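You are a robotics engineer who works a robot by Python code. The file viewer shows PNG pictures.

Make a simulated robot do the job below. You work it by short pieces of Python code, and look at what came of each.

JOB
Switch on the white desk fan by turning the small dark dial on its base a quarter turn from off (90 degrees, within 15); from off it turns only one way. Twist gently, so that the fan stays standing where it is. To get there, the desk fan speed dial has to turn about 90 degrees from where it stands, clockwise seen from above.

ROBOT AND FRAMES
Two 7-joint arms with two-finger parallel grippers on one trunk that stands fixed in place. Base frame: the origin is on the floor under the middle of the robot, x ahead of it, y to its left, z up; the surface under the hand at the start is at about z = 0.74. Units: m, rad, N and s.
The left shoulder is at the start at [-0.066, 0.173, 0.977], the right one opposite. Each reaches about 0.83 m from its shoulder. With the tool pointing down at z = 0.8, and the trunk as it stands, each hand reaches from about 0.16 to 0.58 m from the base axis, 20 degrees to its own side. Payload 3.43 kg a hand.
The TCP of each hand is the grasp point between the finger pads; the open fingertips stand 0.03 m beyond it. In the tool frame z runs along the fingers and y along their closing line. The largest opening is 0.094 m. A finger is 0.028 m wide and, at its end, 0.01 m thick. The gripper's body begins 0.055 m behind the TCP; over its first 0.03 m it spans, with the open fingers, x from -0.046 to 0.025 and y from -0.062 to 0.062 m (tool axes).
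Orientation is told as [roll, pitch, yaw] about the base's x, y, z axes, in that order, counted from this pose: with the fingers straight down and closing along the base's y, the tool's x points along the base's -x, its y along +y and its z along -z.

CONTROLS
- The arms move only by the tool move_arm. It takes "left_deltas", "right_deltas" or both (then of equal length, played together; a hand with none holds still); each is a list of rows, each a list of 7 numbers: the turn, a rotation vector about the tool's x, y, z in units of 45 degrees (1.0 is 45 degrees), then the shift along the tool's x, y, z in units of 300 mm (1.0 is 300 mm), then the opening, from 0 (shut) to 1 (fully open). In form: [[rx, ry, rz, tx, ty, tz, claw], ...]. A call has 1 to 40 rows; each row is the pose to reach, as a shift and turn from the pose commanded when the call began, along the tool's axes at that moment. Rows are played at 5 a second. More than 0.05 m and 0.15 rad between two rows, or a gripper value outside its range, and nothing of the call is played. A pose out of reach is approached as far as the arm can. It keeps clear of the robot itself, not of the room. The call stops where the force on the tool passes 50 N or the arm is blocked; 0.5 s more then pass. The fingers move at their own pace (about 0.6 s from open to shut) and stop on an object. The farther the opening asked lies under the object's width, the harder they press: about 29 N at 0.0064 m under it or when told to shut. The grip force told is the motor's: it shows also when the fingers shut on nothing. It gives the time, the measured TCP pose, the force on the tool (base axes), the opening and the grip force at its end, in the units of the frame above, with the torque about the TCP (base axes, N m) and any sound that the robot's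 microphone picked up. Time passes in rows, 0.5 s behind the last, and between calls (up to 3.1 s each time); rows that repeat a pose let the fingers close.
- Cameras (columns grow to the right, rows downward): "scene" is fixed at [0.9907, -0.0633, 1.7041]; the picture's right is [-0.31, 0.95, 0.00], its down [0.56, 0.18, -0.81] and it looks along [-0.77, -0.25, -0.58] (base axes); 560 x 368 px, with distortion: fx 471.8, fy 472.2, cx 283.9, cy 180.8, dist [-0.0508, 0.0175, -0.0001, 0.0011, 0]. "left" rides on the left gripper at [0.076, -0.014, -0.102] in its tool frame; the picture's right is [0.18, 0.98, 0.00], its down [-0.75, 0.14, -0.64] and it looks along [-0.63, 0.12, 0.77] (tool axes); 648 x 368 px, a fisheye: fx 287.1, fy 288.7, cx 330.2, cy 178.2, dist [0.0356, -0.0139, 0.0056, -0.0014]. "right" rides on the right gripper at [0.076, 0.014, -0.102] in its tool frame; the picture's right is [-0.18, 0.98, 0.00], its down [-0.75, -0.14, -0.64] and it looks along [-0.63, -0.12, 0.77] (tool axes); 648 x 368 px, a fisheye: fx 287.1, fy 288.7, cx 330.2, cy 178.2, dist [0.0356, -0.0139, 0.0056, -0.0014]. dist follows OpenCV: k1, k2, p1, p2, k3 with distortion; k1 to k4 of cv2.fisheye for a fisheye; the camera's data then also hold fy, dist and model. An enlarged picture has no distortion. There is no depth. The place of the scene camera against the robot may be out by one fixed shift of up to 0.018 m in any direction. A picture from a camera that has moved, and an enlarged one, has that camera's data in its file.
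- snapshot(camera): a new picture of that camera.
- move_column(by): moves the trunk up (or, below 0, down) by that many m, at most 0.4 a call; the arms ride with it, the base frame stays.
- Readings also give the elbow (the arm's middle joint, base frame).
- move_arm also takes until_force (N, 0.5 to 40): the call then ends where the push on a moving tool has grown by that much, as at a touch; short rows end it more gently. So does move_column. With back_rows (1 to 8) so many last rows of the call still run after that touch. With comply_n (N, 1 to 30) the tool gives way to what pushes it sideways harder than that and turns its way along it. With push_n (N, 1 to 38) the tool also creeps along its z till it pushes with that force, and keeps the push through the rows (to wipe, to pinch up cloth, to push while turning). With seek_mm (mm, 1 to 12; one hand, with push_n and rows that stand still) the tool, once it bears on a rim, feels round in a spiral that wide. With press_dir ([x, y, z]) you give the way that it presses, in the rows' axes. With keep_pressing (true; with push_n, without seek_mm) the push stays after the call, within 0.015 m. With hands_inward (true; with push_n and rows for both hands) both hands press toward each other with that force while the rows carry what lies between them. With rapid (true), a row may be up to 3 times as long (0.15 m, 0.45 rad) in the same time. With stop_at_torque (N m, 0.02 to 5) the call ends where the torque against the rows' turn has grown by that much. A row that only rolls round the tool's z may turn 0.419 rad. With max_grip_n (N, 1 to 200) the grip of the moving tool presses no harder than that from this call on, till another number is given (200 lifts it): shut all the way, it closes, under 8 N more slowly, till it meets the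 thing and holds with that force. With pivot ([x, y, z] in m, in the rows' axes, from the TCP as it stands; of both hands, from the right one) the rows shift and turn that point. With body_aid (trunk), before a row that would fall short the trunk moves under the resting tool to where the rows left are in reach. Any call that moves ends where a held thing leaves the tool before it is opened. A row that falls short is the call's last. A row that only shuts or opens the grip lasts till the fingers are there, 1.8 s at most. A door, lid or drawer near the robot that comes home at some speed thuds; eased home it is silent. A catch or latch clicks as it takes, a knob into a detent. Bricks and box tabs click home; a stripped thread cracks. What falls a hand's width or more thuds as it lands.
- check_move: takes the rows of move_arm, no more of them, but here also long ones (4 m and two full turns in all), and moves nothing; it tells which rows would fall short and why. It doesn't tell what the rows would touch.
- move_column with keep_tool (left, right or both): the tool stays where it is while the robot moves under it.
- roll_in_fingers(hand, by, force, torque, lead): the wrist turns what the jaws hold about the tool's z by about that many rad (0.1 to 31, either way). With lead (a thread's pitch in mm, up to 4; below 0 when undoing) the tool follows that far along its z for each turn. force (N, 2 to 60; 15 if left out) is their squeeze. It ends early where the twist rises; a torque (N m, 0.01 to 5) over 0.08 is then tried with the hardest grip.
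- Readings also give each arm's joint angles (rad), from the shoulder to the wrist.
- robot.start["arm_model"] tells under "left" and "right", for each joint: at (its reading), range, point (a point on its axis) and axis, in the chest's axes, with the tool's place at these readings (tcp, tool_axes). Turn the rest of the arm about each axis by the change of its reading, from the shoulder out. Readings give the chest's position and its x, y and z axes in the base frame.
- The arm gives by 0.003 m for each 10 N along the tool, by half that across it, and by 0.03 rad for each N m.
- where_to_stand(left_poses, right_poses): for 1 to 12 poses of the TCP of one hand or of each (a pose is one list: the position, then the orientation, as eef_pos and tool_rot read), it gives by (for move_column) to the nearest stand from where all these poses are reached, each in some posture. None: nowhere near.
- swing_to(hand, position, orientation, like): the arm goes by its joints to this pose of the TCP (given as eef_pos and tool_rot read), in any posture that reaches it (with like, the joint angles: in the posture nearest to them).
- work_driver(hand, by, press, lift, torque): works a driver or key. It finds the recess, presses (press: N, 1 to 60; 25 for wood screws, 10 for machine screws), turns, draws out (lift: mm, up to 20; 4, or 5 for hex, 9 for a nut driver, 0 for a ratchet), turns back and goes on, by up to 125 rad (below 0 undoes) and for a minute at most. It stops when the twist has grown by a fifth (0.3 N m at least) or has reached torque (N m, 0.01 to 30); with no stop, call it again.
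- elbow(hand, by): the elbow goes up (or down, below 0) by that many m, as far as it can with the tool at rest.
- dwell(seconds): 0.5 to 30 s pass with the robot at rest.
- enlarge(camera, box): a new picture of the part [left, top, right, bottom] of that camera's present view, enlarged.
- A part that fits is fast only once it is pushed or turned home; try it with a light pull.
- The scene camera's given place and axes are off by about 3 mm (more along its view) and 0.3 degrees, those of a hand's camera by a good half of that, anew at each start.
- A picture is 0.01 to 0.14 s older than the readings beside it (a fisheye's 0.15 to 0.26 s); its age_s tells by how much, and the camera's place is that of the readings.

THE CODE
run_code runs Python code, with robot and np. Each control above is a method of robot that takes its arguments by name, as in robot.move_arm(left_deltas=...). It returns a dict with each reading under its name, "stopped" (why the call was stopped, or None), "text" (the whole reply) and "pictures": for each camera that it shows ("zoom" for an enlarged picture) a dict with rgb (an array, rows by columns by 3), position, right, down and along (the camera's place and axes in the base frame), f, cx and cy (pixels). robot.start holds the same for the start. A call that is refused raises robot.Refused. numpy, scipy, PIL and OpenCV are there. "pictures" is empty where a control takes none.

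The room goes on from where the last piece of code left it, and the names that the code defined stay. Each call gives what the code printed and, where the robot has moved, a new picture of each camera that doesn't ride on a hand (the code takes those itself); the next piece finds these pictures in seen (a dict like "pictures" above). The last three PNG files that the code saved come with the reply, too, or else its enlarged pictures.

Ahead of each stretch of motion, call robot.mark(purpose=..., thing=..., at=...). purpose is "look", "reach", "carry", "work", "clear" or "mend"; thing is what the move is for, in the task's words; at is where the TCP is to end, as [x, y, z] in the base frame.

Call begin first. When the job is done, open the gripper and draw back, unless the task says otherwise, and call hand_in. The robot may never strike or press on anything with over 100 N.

Request:
begin()

```text
The code runs in /workdir/runs/start0.
time_s: 0.0
left_eef_pos: [0.2932, -0.0515, 1.1184]
left_tool_rot: [0.001, -0.002, 0.0]
left_contact_force: [0.0, 0.7, 0.4]
left_wrist_torque: [0.0, -0.01, 0.0]
left_gripper_width: 0.0939
left_finger_force: 0.0
left_joint angles: [-0.89, 0.405, -0.044, 1.232, -0.335, 1.658, 0.817]
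left_elbow: [0.0854, 0.156, 1.2629]
right_eef_pos: [0.0505, -0.5259, 1.0818]
right_tool_rot: [0.0, -0.001, -0.001]
right_contact_force: [0.2, -0.6, 0.1]
right_wrist_torque: [-0.01, -0.03, 0.01]
right_gripper_width: 0.0939
right_finger_force: 0.1
right_joint angles: [0.942, -0.278, -0.229, 1.595, -0.045, 1.433, -1.206]
right_elbow: [-0.0546, -0.2452, 1.2953]
trunk travel left (down, up): [-0.255, 0.08]
chest position: [-0.0969, 0.0014, 0.9818]
chest axes: [[0.987, 0.0, -0.1605], [0.0, 1.0, 0.0], [0.1605, 0.0, 0.987]]
at 0 s; pictures: scene
```

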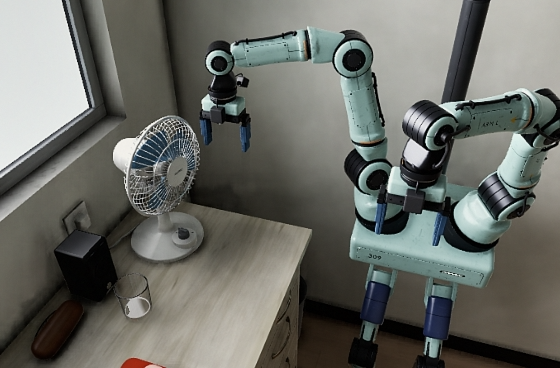

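```python
from PIL import Image
print(robot.start.keys())
print(robot.start["arm_model"])
def save(p,name,scale=1):
    im=Image.fromarray(np.asarray(p['rgb']).astype(np.uint8))
    if scale!=1: im=im.resize((int(im.width*scale),int(im.height*scale)),Image.LANCZOS)
    im.save(name)
sc=robot.start['pictures']['scene']
print({k:v for k,v in sc.items() if k!='rgb'})
z1=robot.enlarge(camera='scene',box=[120,195,220,275])['pictures']['zoom']
print({k:v for k,v in z1.items() if k!='rgb'}, z1['rgb'].shape)
save(z1,'z1.png')
r0=robot.snapshot(camera='right')['pictures']['right']
l0=robot.snapshot(camera='left')['pictures']['left']
print({k:v for k,v in r0.items() if k!='rgb'})
print({k:v for k,v in l0.items() if k!='rgb'})
save(r0,'r0.png',2);save(l0,'l0.png',2)
```

```text
dict_keys(['stopped', 'text', 'time_s', 'left_eef_pos', 'left_tool_rot', 'left_contact_force', 'left_wrist_torque', 'left_gripper_width', 'left_finger_force', 'left_joint angles', 'left_elbow', 'right_eef_pos', 'right_tool_rot', 'right_contact_force', 'right_wrist_torque', 'right_gripper_width', 'right_finger_force', 'right_joint angles', 'right_elbow', 'trunk travel left (down, up)', 'chest position', 'chest axes', 'pictures', 'arm_model'])
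{'left': {'at': [-0.88942, 0.40474, -0.04328, 1.23203, -0.33563, 1.65754, 0.81594], 'range': [[-2.25147, 2.25147], [-1.46608, 2.05949], [-2.56563, 2.56563], [0.03491, 2.56563], [-2.86234, 2.86234], [-2.00713, 2.00713], [-3.00197, 3.00197]], 'point': [[0.03, 0.1192, -0.1485], [0.03, 0.1734, 0.0], [0.054, 0.1761, 0.0937], [0.1317, 0.1548, 0.3074], [0.1956, 0.0958, 0.36], [0.3291, -0.051, 0.3995], [0.3404, -0.051, 0.3304]], 'axis': [[0.0, 0.3429, 0.9394], [0.7767, 0.5917, -0.216], [-0.248, -0.0279, -0.9684], [0.7509, 0.6261, -0.2104], [-0.6598, 0.7257, -0.1952], [0.719, 0.6851, 0.1169], [-0.1605, 0.0, 0.987]], 'slides': [False, False, False, False, False, False, False], 'tcp': [0.362, -0.0511, 0.1972], 'tool_axes': [[-0.987, 0.0, -0.1605], [0.0, 1.0, 0.0], [0.1605, 0.0, -0.987]]}, 'right': {'at': [0.943, -0.27733, -0.22899, 1.59506, -0.04485, 1.43309, -1.20672], 'range': [[-2.25147, 2.25147], [-1.46608, 2.05949], [-2.56563, 2.56563], [0.03491, 2.56563], [-2.86234, 2.86234], [-2.00713, 2.00713], [-3.00197, 3.00197]], 'point': [[0.03, -0.1192, -0.1485], [0.03, -0.1734, 0.0], [0.0144, -0.1852, 0.0947], [-0.0089, -0.2456, 0.3138], [0.021, -0.3389, 0.341], [0.0959, -0.5262, 0.3251], [0.1072, -0.5262, 0.256]], 'axis': [[0.0, 0.3429, -0.9394], [0.8093, 0.5517, 0.2014], [-0.1608, -0.1216, 0.9795], [0.9165, 0.35, 0.194], [0.3702, -0.9256, -0.0789], [0.9224, 0.3561, 0.15], [0.1605, 0.0001, -0.9871]], 'slides': [False, False, False, False, False, False, False], 'tcp': [0.1288, -0.5262, 0.1227], 'tool_axes': [[-0.9871, -0.0001, -0.1605], [-0.0001, 1.0, 0.0001], [0.1605, 0.0001, -0.9871]]}}
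{'position': array([ 0.9907, -0.0633,  1.7041]), 'right': array([-0.3076,  0.9515,  0.    ]), 'down': array([ 0.5556,  0.1796, -0.8118]), 'along': array([-0.7725, -0.2498, -0.5839]), 'f': 471.8, 'cx': 283.9, 'cy': 180.8, 'fy': 472.2, 'dist': array([-0.0508,  0.0175, -0.0001,  0.0011,  0.    ]), 'model': 'radial', 'age_s': 0.045}
{'position': array([ 0.9907, -0.0633,  1.7041]), 'right': array([-0.3076,  0.9515,  0.    ]), 'down': array([ 0.5556,  0.1796, -0.8118]), 'along': array([-0.7725, -0.2498, -0.5839]), 'f': 2156.6, 'cx': 804.2, 'cy': -64.9, 'age_s': 0.045} (369, 560, 3)
{'position': array([-0.0249, -0.5124,  1.1843]), 'right': array([ 1.848e-01,  9.828e-01, -8.000e-04]), 'down': array([ 0.7533, -0.141 ,  0.6424]), 'along': array([ 0.6312, -0.1194, -0.7664]), 'f': 287.1, 'cx': 330.2, 'cy': 178.2, 'fy': 288.7, 'dist': array([ 0.0356, -0.0139,  0.0056, -0.0014]), 'model': 'fisheye', 'age_s': 0.226}
{'position': array([ 0.2166, -0.0639,  1.2208]), 'right': array([-1.848e-01,  9.828e-01, -8.000e-04]), 'down': array([0.7534, 0.1422, 0.642 ]), 'along': array([ 0.6311,  0.118 , -0.7667]), 'f': 287.1, 'cx': 330.2, 'cy': 178.2, 'fy': 288.7, 'dist': array([ 0.0356, -0.0139,  0.0056, -0.0014]), 'model': 'fisheye', 'age_s': 0.193}
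at 0 s; pictures: z1.png, r0.png, l0.png
```

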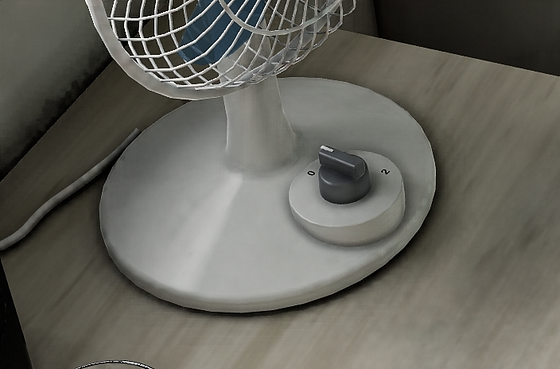

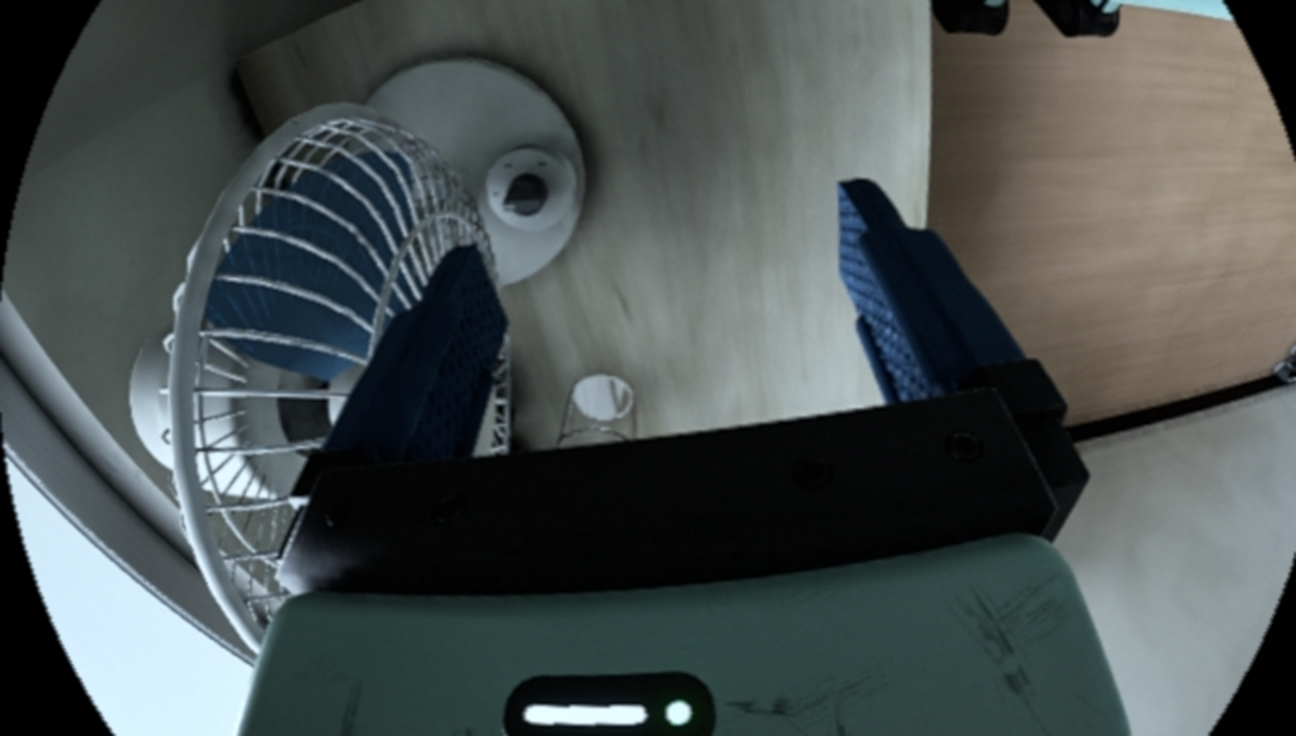

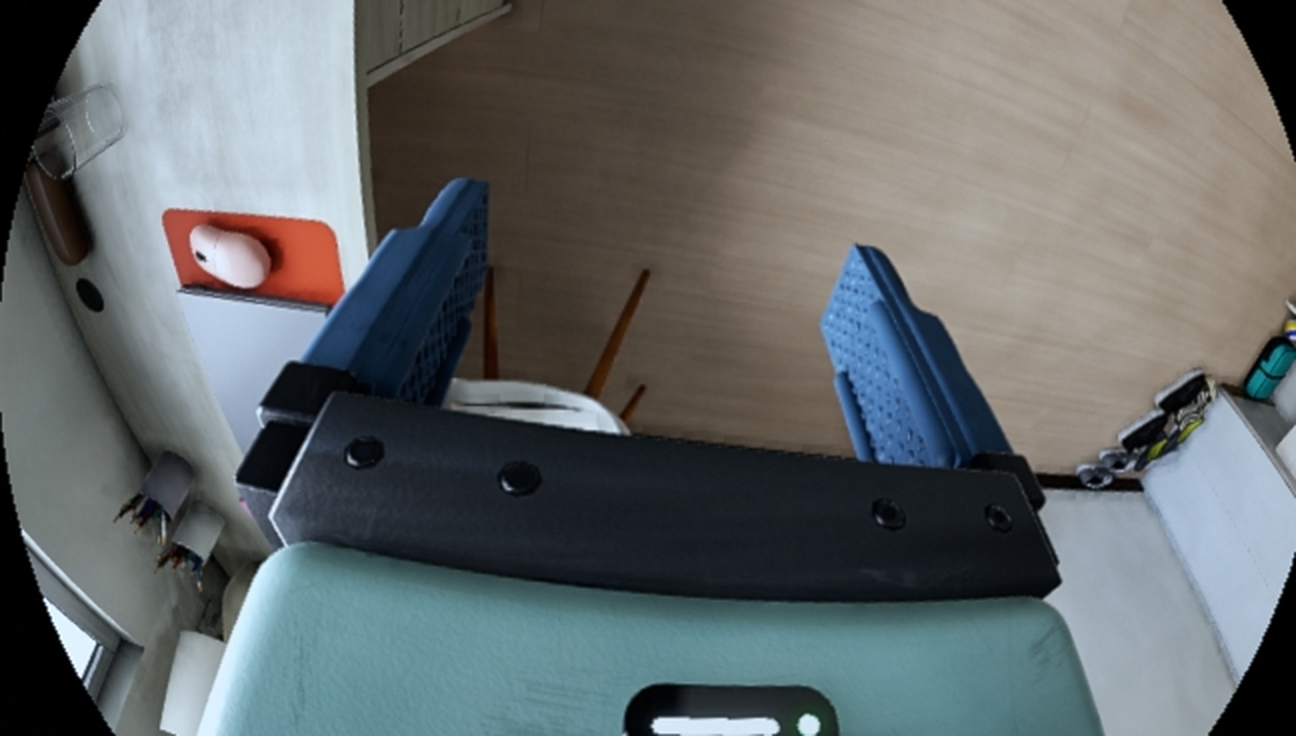

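```python
zs=robot.enlarge(camera='scene',box=[165,220,201,250])['pictures']['zoom']
zr=robot.enlarge(camera='right',box=[235,68,295,122])['pictures']['zoom']
zf=robot.enlarge(camera='scene',box=[90,90,290,280])['pictures']['zoom']
for z in (zs,zr,zf): print({k:v for k,v in z.items() if k!='rgb'}, z['rgb'].shape)
save(zs,'zs.png',2);save(zr,'zr.png',2);save(zf,'zf.png',2)
```

```text
{'position': array([ 0.9907, -0.0633,  1.7041]), 'right': array([-0.3076,  0.9515,  0.    ]), 'down': array([ 0.5556,  0.1796, -0.8118]), 'along': array([-0.7725, -0.2498, -0.5839]), 'f': 5770.8, 'cx': 1519.5, 'cy': -480.7, 'age_s': 0.045} (369, 560, 3)
{'position': array([-0.0249, -0.5124,  1.1843]), 'right': array([ 1.848e-01,  9.828e-01, -8.000e-04]), 'down': array([ 0.7533, -0.141 ,  0.6424]), 'along': array([ 0.6312, -0.1194, -0.7664]), 'f': 2417.3, 'cx': 909.2, 'cy': 1063.1, 'age_s': 0.226} (648, 648, 3)
{'position': array([ 0.9907, -0.0633,  1.7041]), 'right': array([-0.3076,  0.9515,  0.    ]), 'down': array([ 0.5556,  0.1796, -0.8118]), 'along': array([-0.7725, -0.2498, -0.5839]), 'f': 907.4, 'cx': 462.7, 'cy': 176.2, 'age_s': 0.045} (369, 560, 3)
at 0 s; pictures: zs.png, zr.png, zf.png
```

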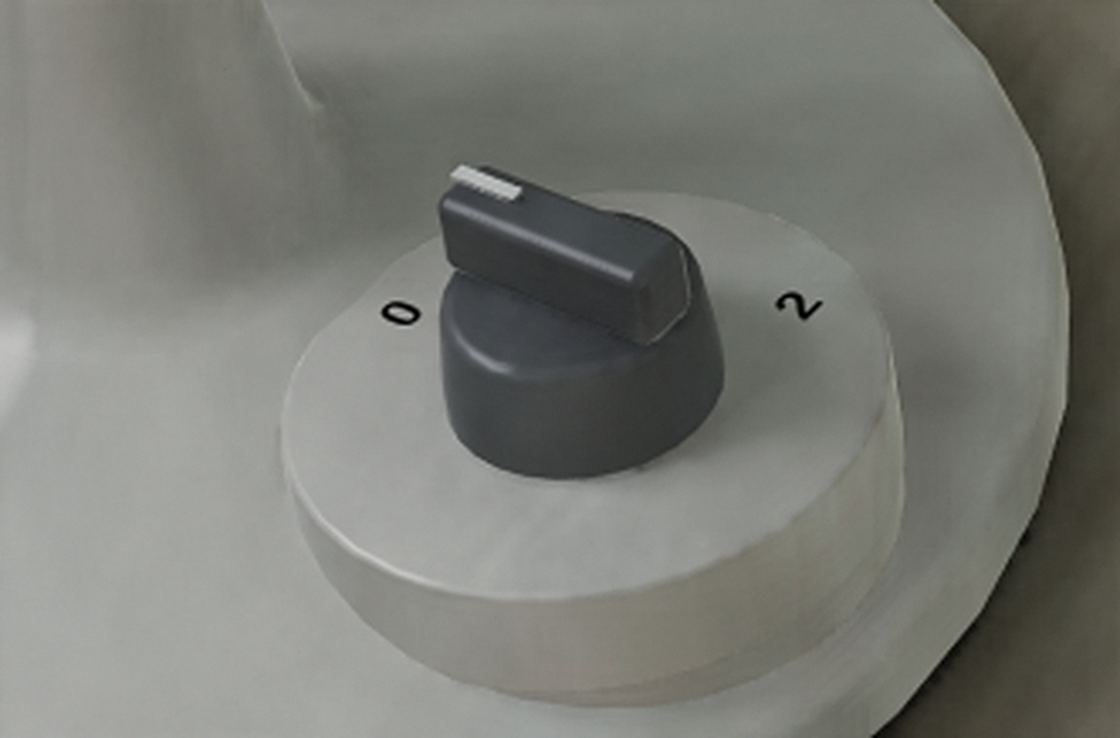

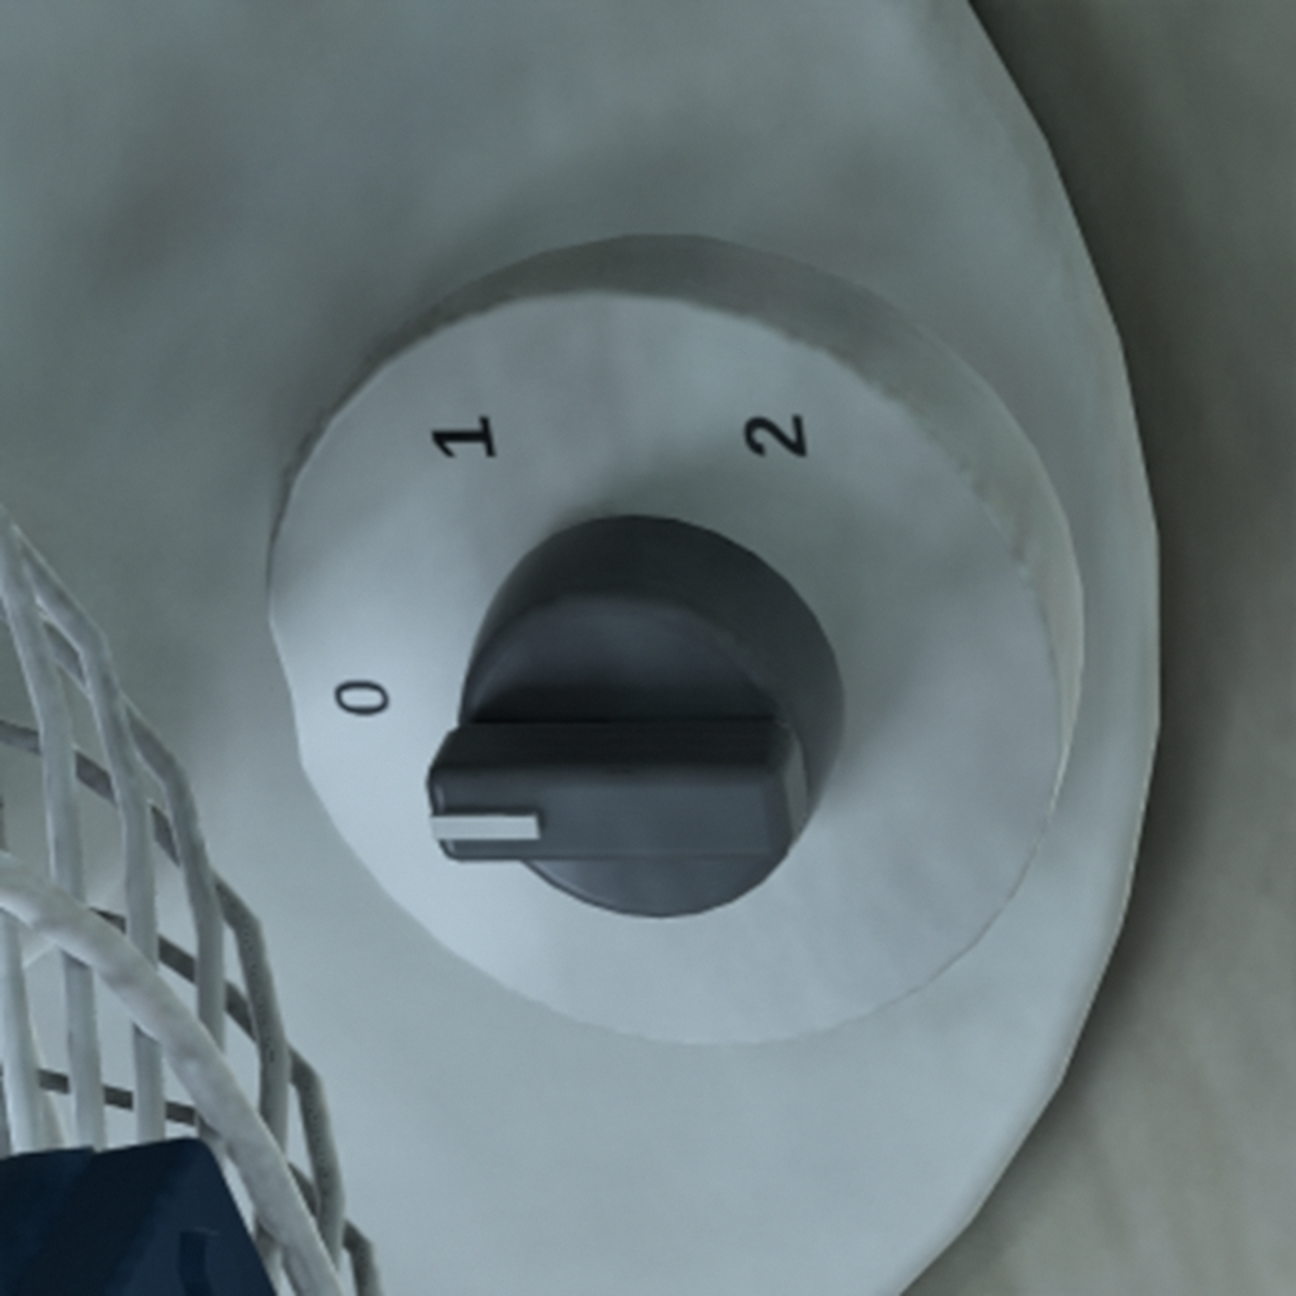

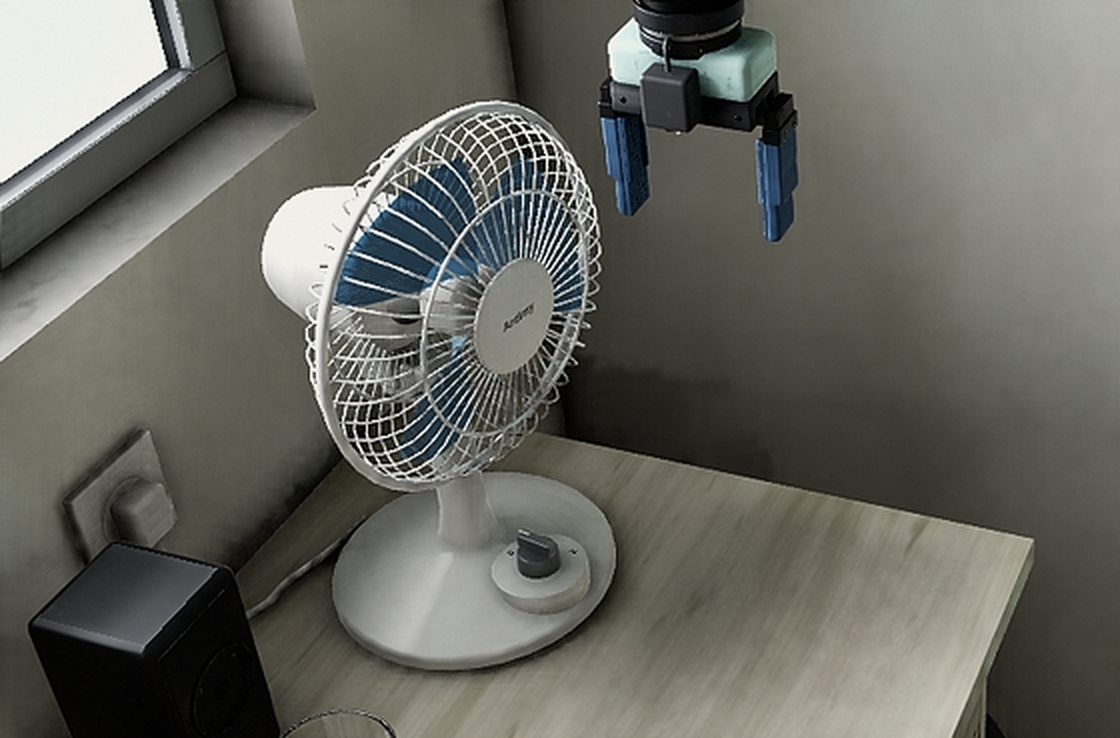

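```python
def ray(p,u,v,s=1):
    u=(u+0.5)/s-0.5; v=(v+0.5)/s-0.5
    import cv2
    if 'dist' in p and p.get('model')=='fisheye':
        K=np.array([[p['f'],0,p['cx']],[0,p['fy'],p['cy']],[0,0,1]])
        x,y=cv2.fisheye.undistortPoints(np.array([[[u,v]]],float),K,np.array(p['dist'],float))[0,0]
    elif 'dist' in p:
        K=np.array([[p['f'],0,p['cx']],[0,p['fy'],p['cy']],[0,0,1]])
        x,y=cv2.undistortPoints(np.array([[[u,v]]],float),K,np.array(p['dist'],float))[0,0]
    else:
        x=(u-p['cx'])/p['f']; y=(v-p['cy'])/p['f']
    d=np.array(p['along'])+x*np.array(p['right'])+y*np.array(p['down'])
    return np.array(p['position'],float), d/np.linalg.norm(d)
def tri(*rays):
    A=np.zeros((3,3));b=np.zeros(3)
    for o,d in rays:
        M=np.eye(3)-np.outer(d,d);A+=M;b+=M@o
    X=np.linalg.solve(A,b)
    return X,[np.round((np.eye(3)-np.outer(d,d))@(o-X),4) for o,d in rays]
def proj(p,X,s=1):
    import cv2
    X=np.atleast_2d(X)-np.array(p['position'])
    c=np.stack([X@np.array(p['right']),X@np.array(p['down']),X@np.array(p['along'])],1)
    if 'dist' in p:
        K=np.array([[p['f'],0,p['cx']],[0,p['fy'],p['cy']],[0,0,1]])
        if p.get('model')=='fisheye':
            uv=cv2.fisheye.projectPoints(c[None],np.zeros(3),np.zeros(3),K,np.array(p['dist'],float))[0][0]
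        else:
            uv=cv2.projectPoints(c,np.zeros(3),np.zeros(3),K,np.array(p['dist'],float))[0][:,0]
    else:
        uv=c[:,:2]/c[:,2:]*p['f']+[p['cx'],p['cy']]
    return (uv+0.5)*s-0.5
def atz(r,z):
    o,d=r; return o+d*(z-o[2])/d[2]
np.set_printoptions(precision=4,suppress=True)
F={'0':((401,313),(362,697)),'2':((799,305),(776,436)),'pin':((519,190),(539,826)),'pout':((455,171),(432,827))}
for k,(a,b) in F.items():
    print(k,tri(ray(zs,*a,2),ray(zr,*b,2)))
tcp=np.array(robot.start['right_eef_pos'])
for sy in (-1,1):
    print(proj(zf,[tcp+[0,sy*0.052,-0.03],tcp+[0.014,sy*0.047,-0.03],tcp+[0.014,sy*0.057,-0.03]],2))
print(atz(ray(zf,1033,540,2),0.74))
zg=robot.enlarge(camera='scene',box=[185,85,275,160])['pictures']['zoom']
zc=robot.enlarge(camera='right',box=[60,20,320,300])['pictures']['zoom']
save(zg,'zg.png',2);save(zc,'zc.png',2)
for z in (zg,zc): print({k:v for k,v in z.items() if k!='rgb'}, z['rgb'].shape)
```

```text
0 (array([ 0.1212, -0.6686,  0.7899]), [array([ 0.0003, -0.0016,  0.0008]), array([-0.0003,  0.0016, -0.0008])])
2 (array([ 0.1058, -0.6255,  0.7904]), [array([ 0.0002, -0.0008,  0.0003]), array([-0.0002,  0.0008, -0.0003])])
pin (array([ 0.1241, -0.6478,  0.8172]), [array([ 0.0003, -0.0016,  0.0007]), array([-0.0003,  0.0016, -0.0007])])
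pout (array([ 0.1229, -0.6567,  0.8166]), [array([ 0.0003, -0.0017,  0.0008]), array([-0.0003,  0.0017, -0.0008])])
[[631.5379 227.6864]
 [629.3048 239.3198]
 [615.8263 236.893 ]]
[[773.6648 253.0178]
 [758.7459 262.6255]
 [772.8149 265.1587]]
[-0.0684 -0.3162  0.74  ]
{'position': array([ 0.9907, -0.0633,  1.7041]), 'right': array([-0.3076,  0.9515,  0.    ]), 'down': array([ 0.5556,  0.1796, -0.8118]), 'along': array([-0.7725, -0.2498, -0.5839]), 'f': 2310.9, 'cx': 545.0, 'cy': 470.9, 'age_s': 0.045} (369, 560, 3)
{'position': array([-0.0249, -0.5124,  1.1843]), 'right': array([ 0.1848,  0.9828, -0.0008]), 'down': array([ 0.7533, -0.141 ,  0.6424]), 'along': array([ 0.6312, -0.1194, -0.7664]), 'f': 420.7, 'cx': 655.1, 'cy': 376.8, 'age_s': 0.226} (648, 648, 3)
at 0 s; pictures: zg.png, zc.png
```

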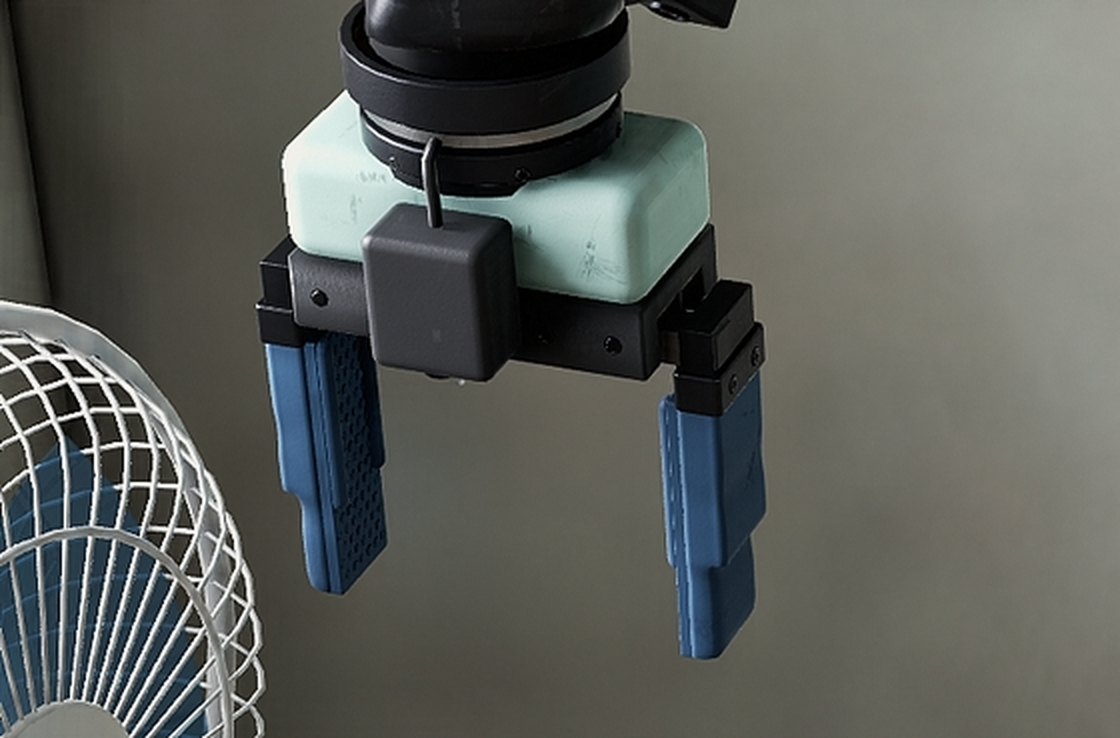

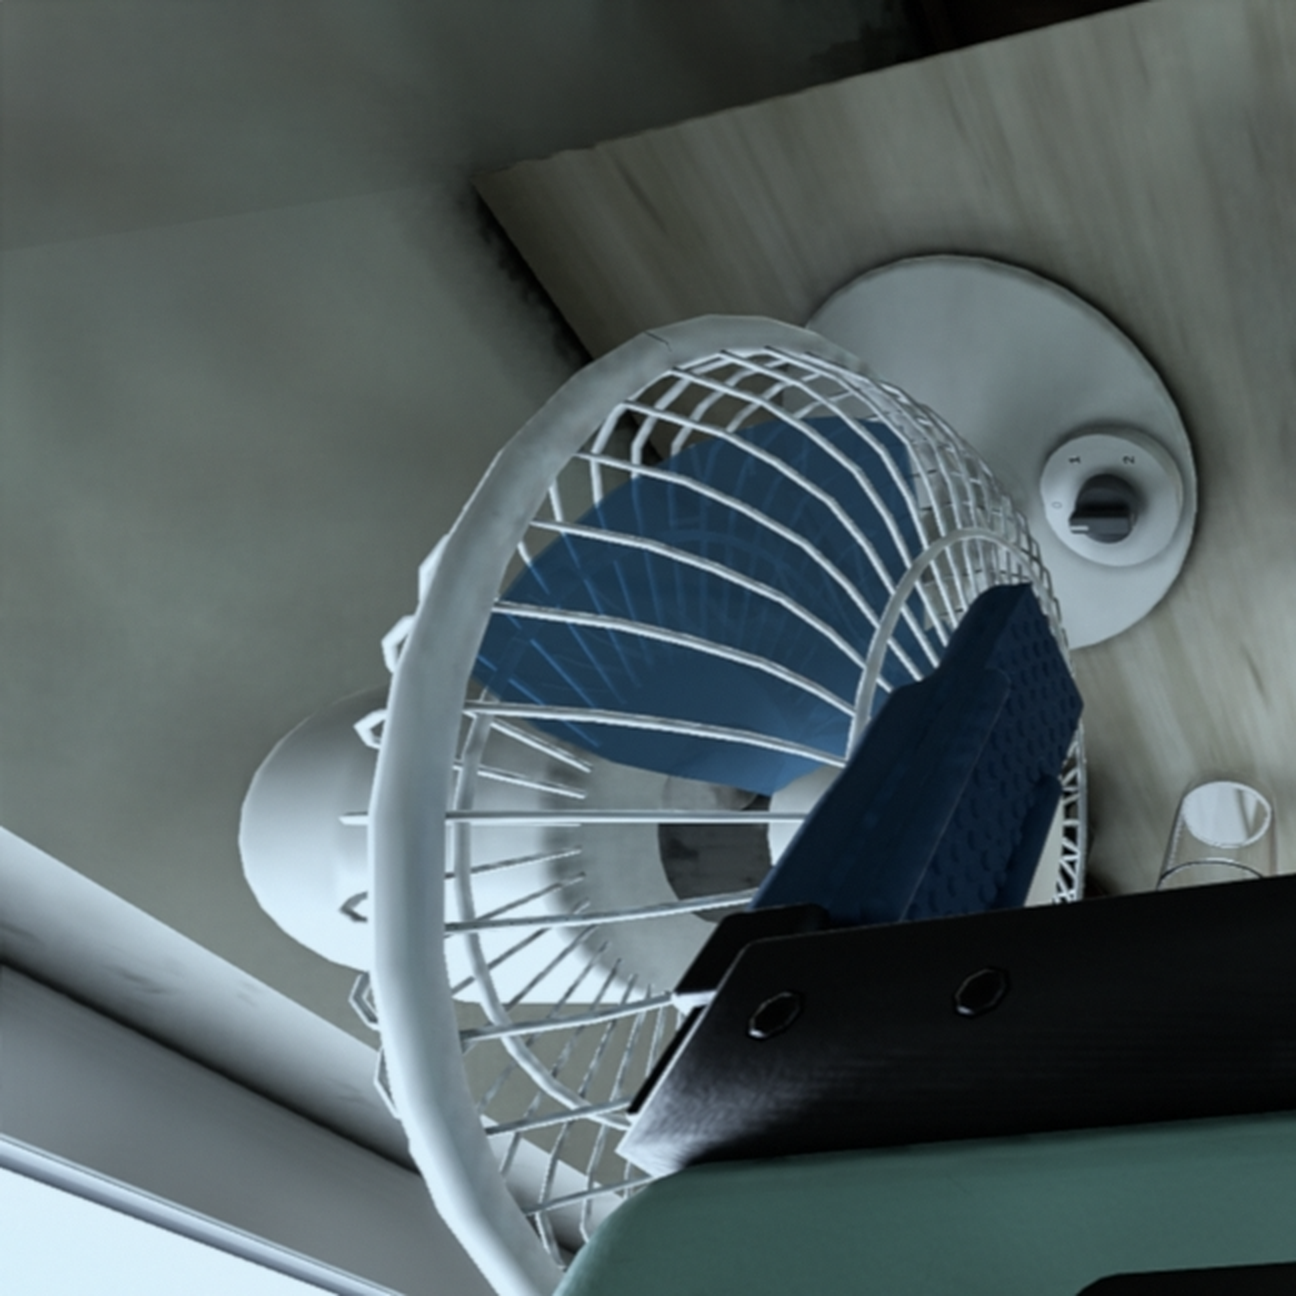

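```python
zl=robot.enlarge(camera='scene',box=[365,175,460,255])['pictures']['zoom']
from PIL import ImageDraw
def overlay(p,pts,name,s=2,lines=()):
    im=Image.fromarray(np.asarray(p['rgb']).astype(np.uint8)); im=im.resize((int(im.width*s),int(im.height*s)),Image.LANCZOS)
    d=ImageDraw.Draw(im)
    if len(pts):
        for u,v in proj(p,np.array(pts),s): d.ellipse([u-2,v-2,u+2,v+2],fill=(255,0,0))
    for L in lines:
        uv=proj(p,np.array(L),s); d.line([tuple(x) for x in uv],fill=(255,60,0),width=1)
    im.save(name)
def tips(t):
    return [np.array(t)+[sx*0.014,sy*w,-0.03] for sx in(-1,1) for sy in (-1,1) for w in (0.047,0.057)]
overlay(zl,tips(robot.start['left_eef_pos']),'zl.png')
overlay(zg,tips(tcp),'zg.png')
overlay(r0,tips(tcp),'r0.png')
print(proj(zl,np.array(tips(robot.start['left_eef_pos'])),2))
print(proj(zg,np.array(tips(tcp)),2))
```

```text
[[249.1996 516.3284]
 [202.102  506.63  ]
 [704.7753 610.1413]
 [754.6524 620.412 ]
 [228.7087 602.5927]
 [180.5347 592.4212]
 [695.0231 701.0511]
 [746.1118 711.8381]]
[[380.2386 600.3289]
 [346.4172 594.3611]
 [704.9202 657.6184]
 [740.1967 663.8429]
 [335.1531 653.0423]
 [300.8269 646.8619]
 [664.8041 712.3956]
 [700.6341 718.8468]]
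at 0 s; pictures: zl.png, zg.png, r0.png
```

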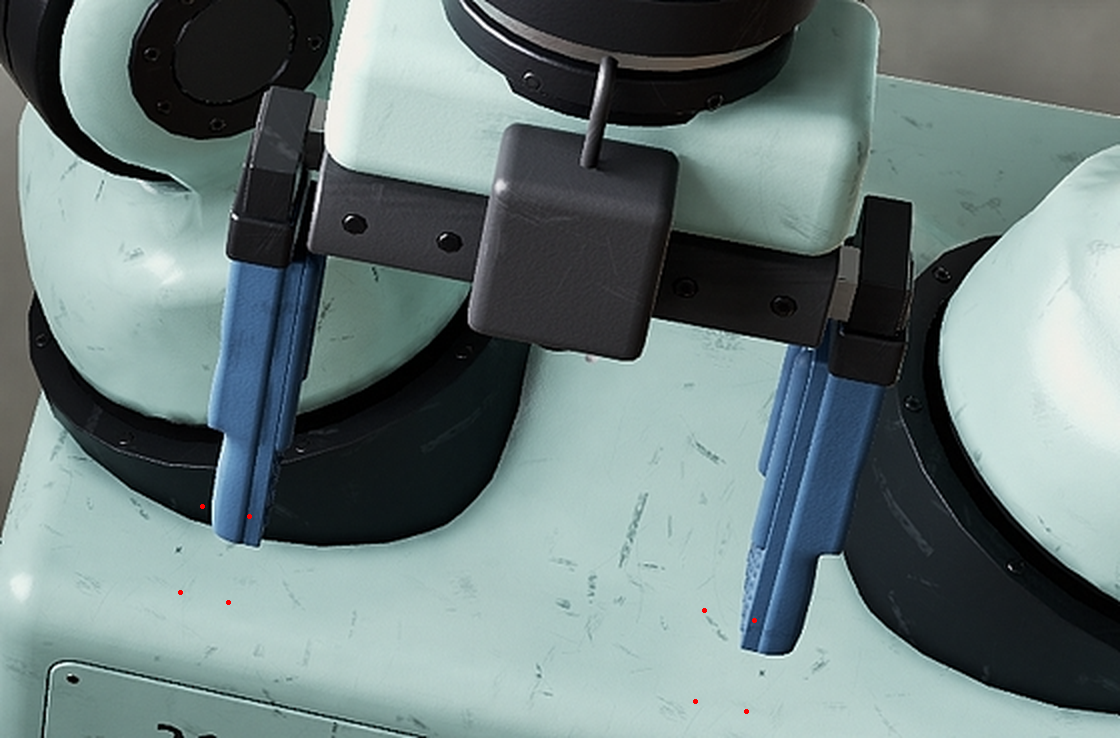

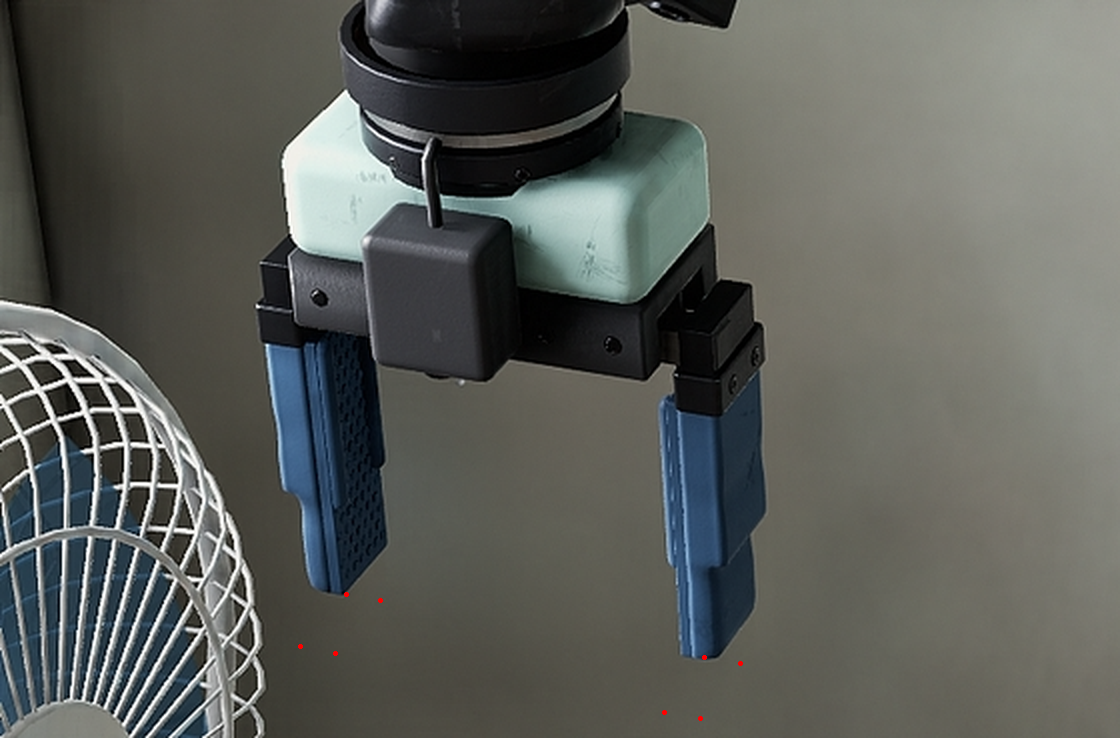

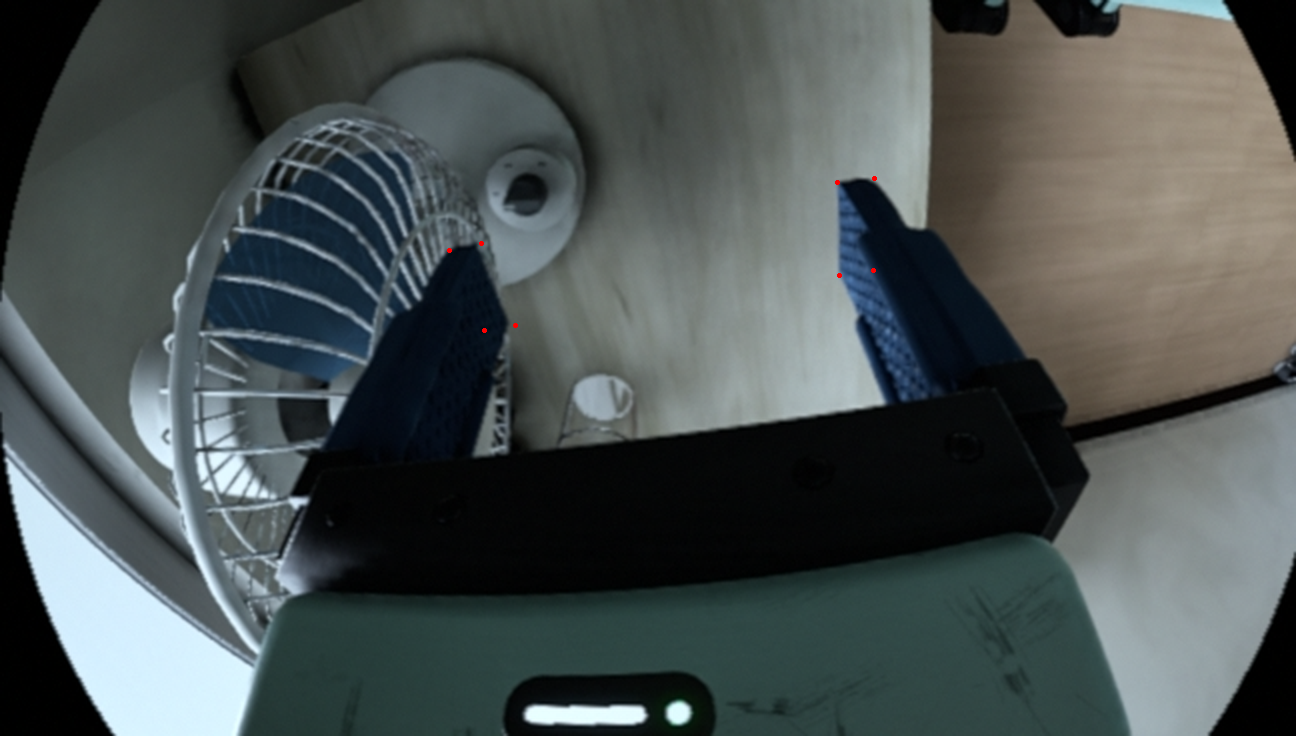

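```python
from scipy.optimize import least_squares
from scipy.spatial.transform import Rotation as Rot
lt=np.array(robot.start['left_eef_pos'])
def sh(p,d,rv=(0,0,0)):
    q=dict(p); q['position']=np.array(p['position'])+d
    R=Rot.from_rotvec(rv).as_matrix()
    for k in('right','down','along'): q[k]=R@np.array(p[k])
    return q
def res(x):
    d=x[:3];rv=x[3:6];w=x[6]
    r=[]
    for p,t,obs in ((zl,lt,[(259,547),(741,652)]),(zg,tcp,[(343,595),(680,657)])):
        P=np.array([t+[0.0135,-w,-0.03],t+[0.0135,w,-0.03]])
        r+=list(((proj(sh(p,d,rv),P,2)-obs)/4).ravel())
    for k,(a,b) in F.items():
        X,e=tri(ray(sh(zs,d,rv),*a,2),ray(zr,*b,2))
        o1,d1=ray(sh(zs,d,rv),*a,2);o2,d2=ray(zr,*b,2);n=np.cross(d1,d2);n/=np.linalg.norm(n)
        r.append((o1-o2)@n/0.004)
    r+=list(rv/0.004); r+=list(d/0.012)
    return r
S=least_squares(res,[0,0,0,0,0,0,0.047]);print(S.x,np.round(S.fun,2))
D=S.x[:3];RV=S.x[3:6]
def cs(p): return sh(p,D,RV)
for k,(a,b) in F.items():
    print(k,tri(ray(cs(zs),*a,2),ray(zr,*b,2)))
# desk corner
print(atz(ray(cs(zf),1033,540,2),0.74), atz(ray(zc,475,180,2),0.74))
zh=robot.enlarge(camera='scene',box=[105,108,215,222])['pictures']['zoom']
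save(zh,'zh.png',3)
zd=robot.enlarge(camera='right',box=[160,50,280,240])['pictures']['zoom']
save(zd,'zd.png',2)
```

```text
[-0.0035 -0.0054 -0.0164  0.0018 -0.0019  0.0013  0.0478] [-0.03  0.42 -0.09 -0.54 -0.14  0.3   0.31 -0.03 -0.05 -0.11 -0.02 -0.04
  0.46 -0.48  0.32 -0.29 -0.45 -1.37]
0 (array([ 0.1255, -0.6717,  0.7766]), [array([-0.    ,  0.0001, -0.    ]), array([ 0.    , -0.0001,  0.    ])])
2 (array([ 0.1099, -0.6282,  0.7767]), [array([-0.    ,  0.0002, -0.0001]), array([ 0.    , -0.0002,  0.0001])])
pin (array([ 0.1287, -0.6506,  0.8043]), [array([-0.,  0., -0.]), array([ 0., -0.,  0.])])
pout (array([ 0.1274, -0.6597,  0.8036]), [array([-0.    ,  0.0001, -0.    ]), array([ 0.    , -0.0001,  0.    ])])
[-0.049  -0.3162  0.74  ] [-0.0494 -0.8812  0.74  ]
at 0 s; pictures: zh.png, zd.png
```

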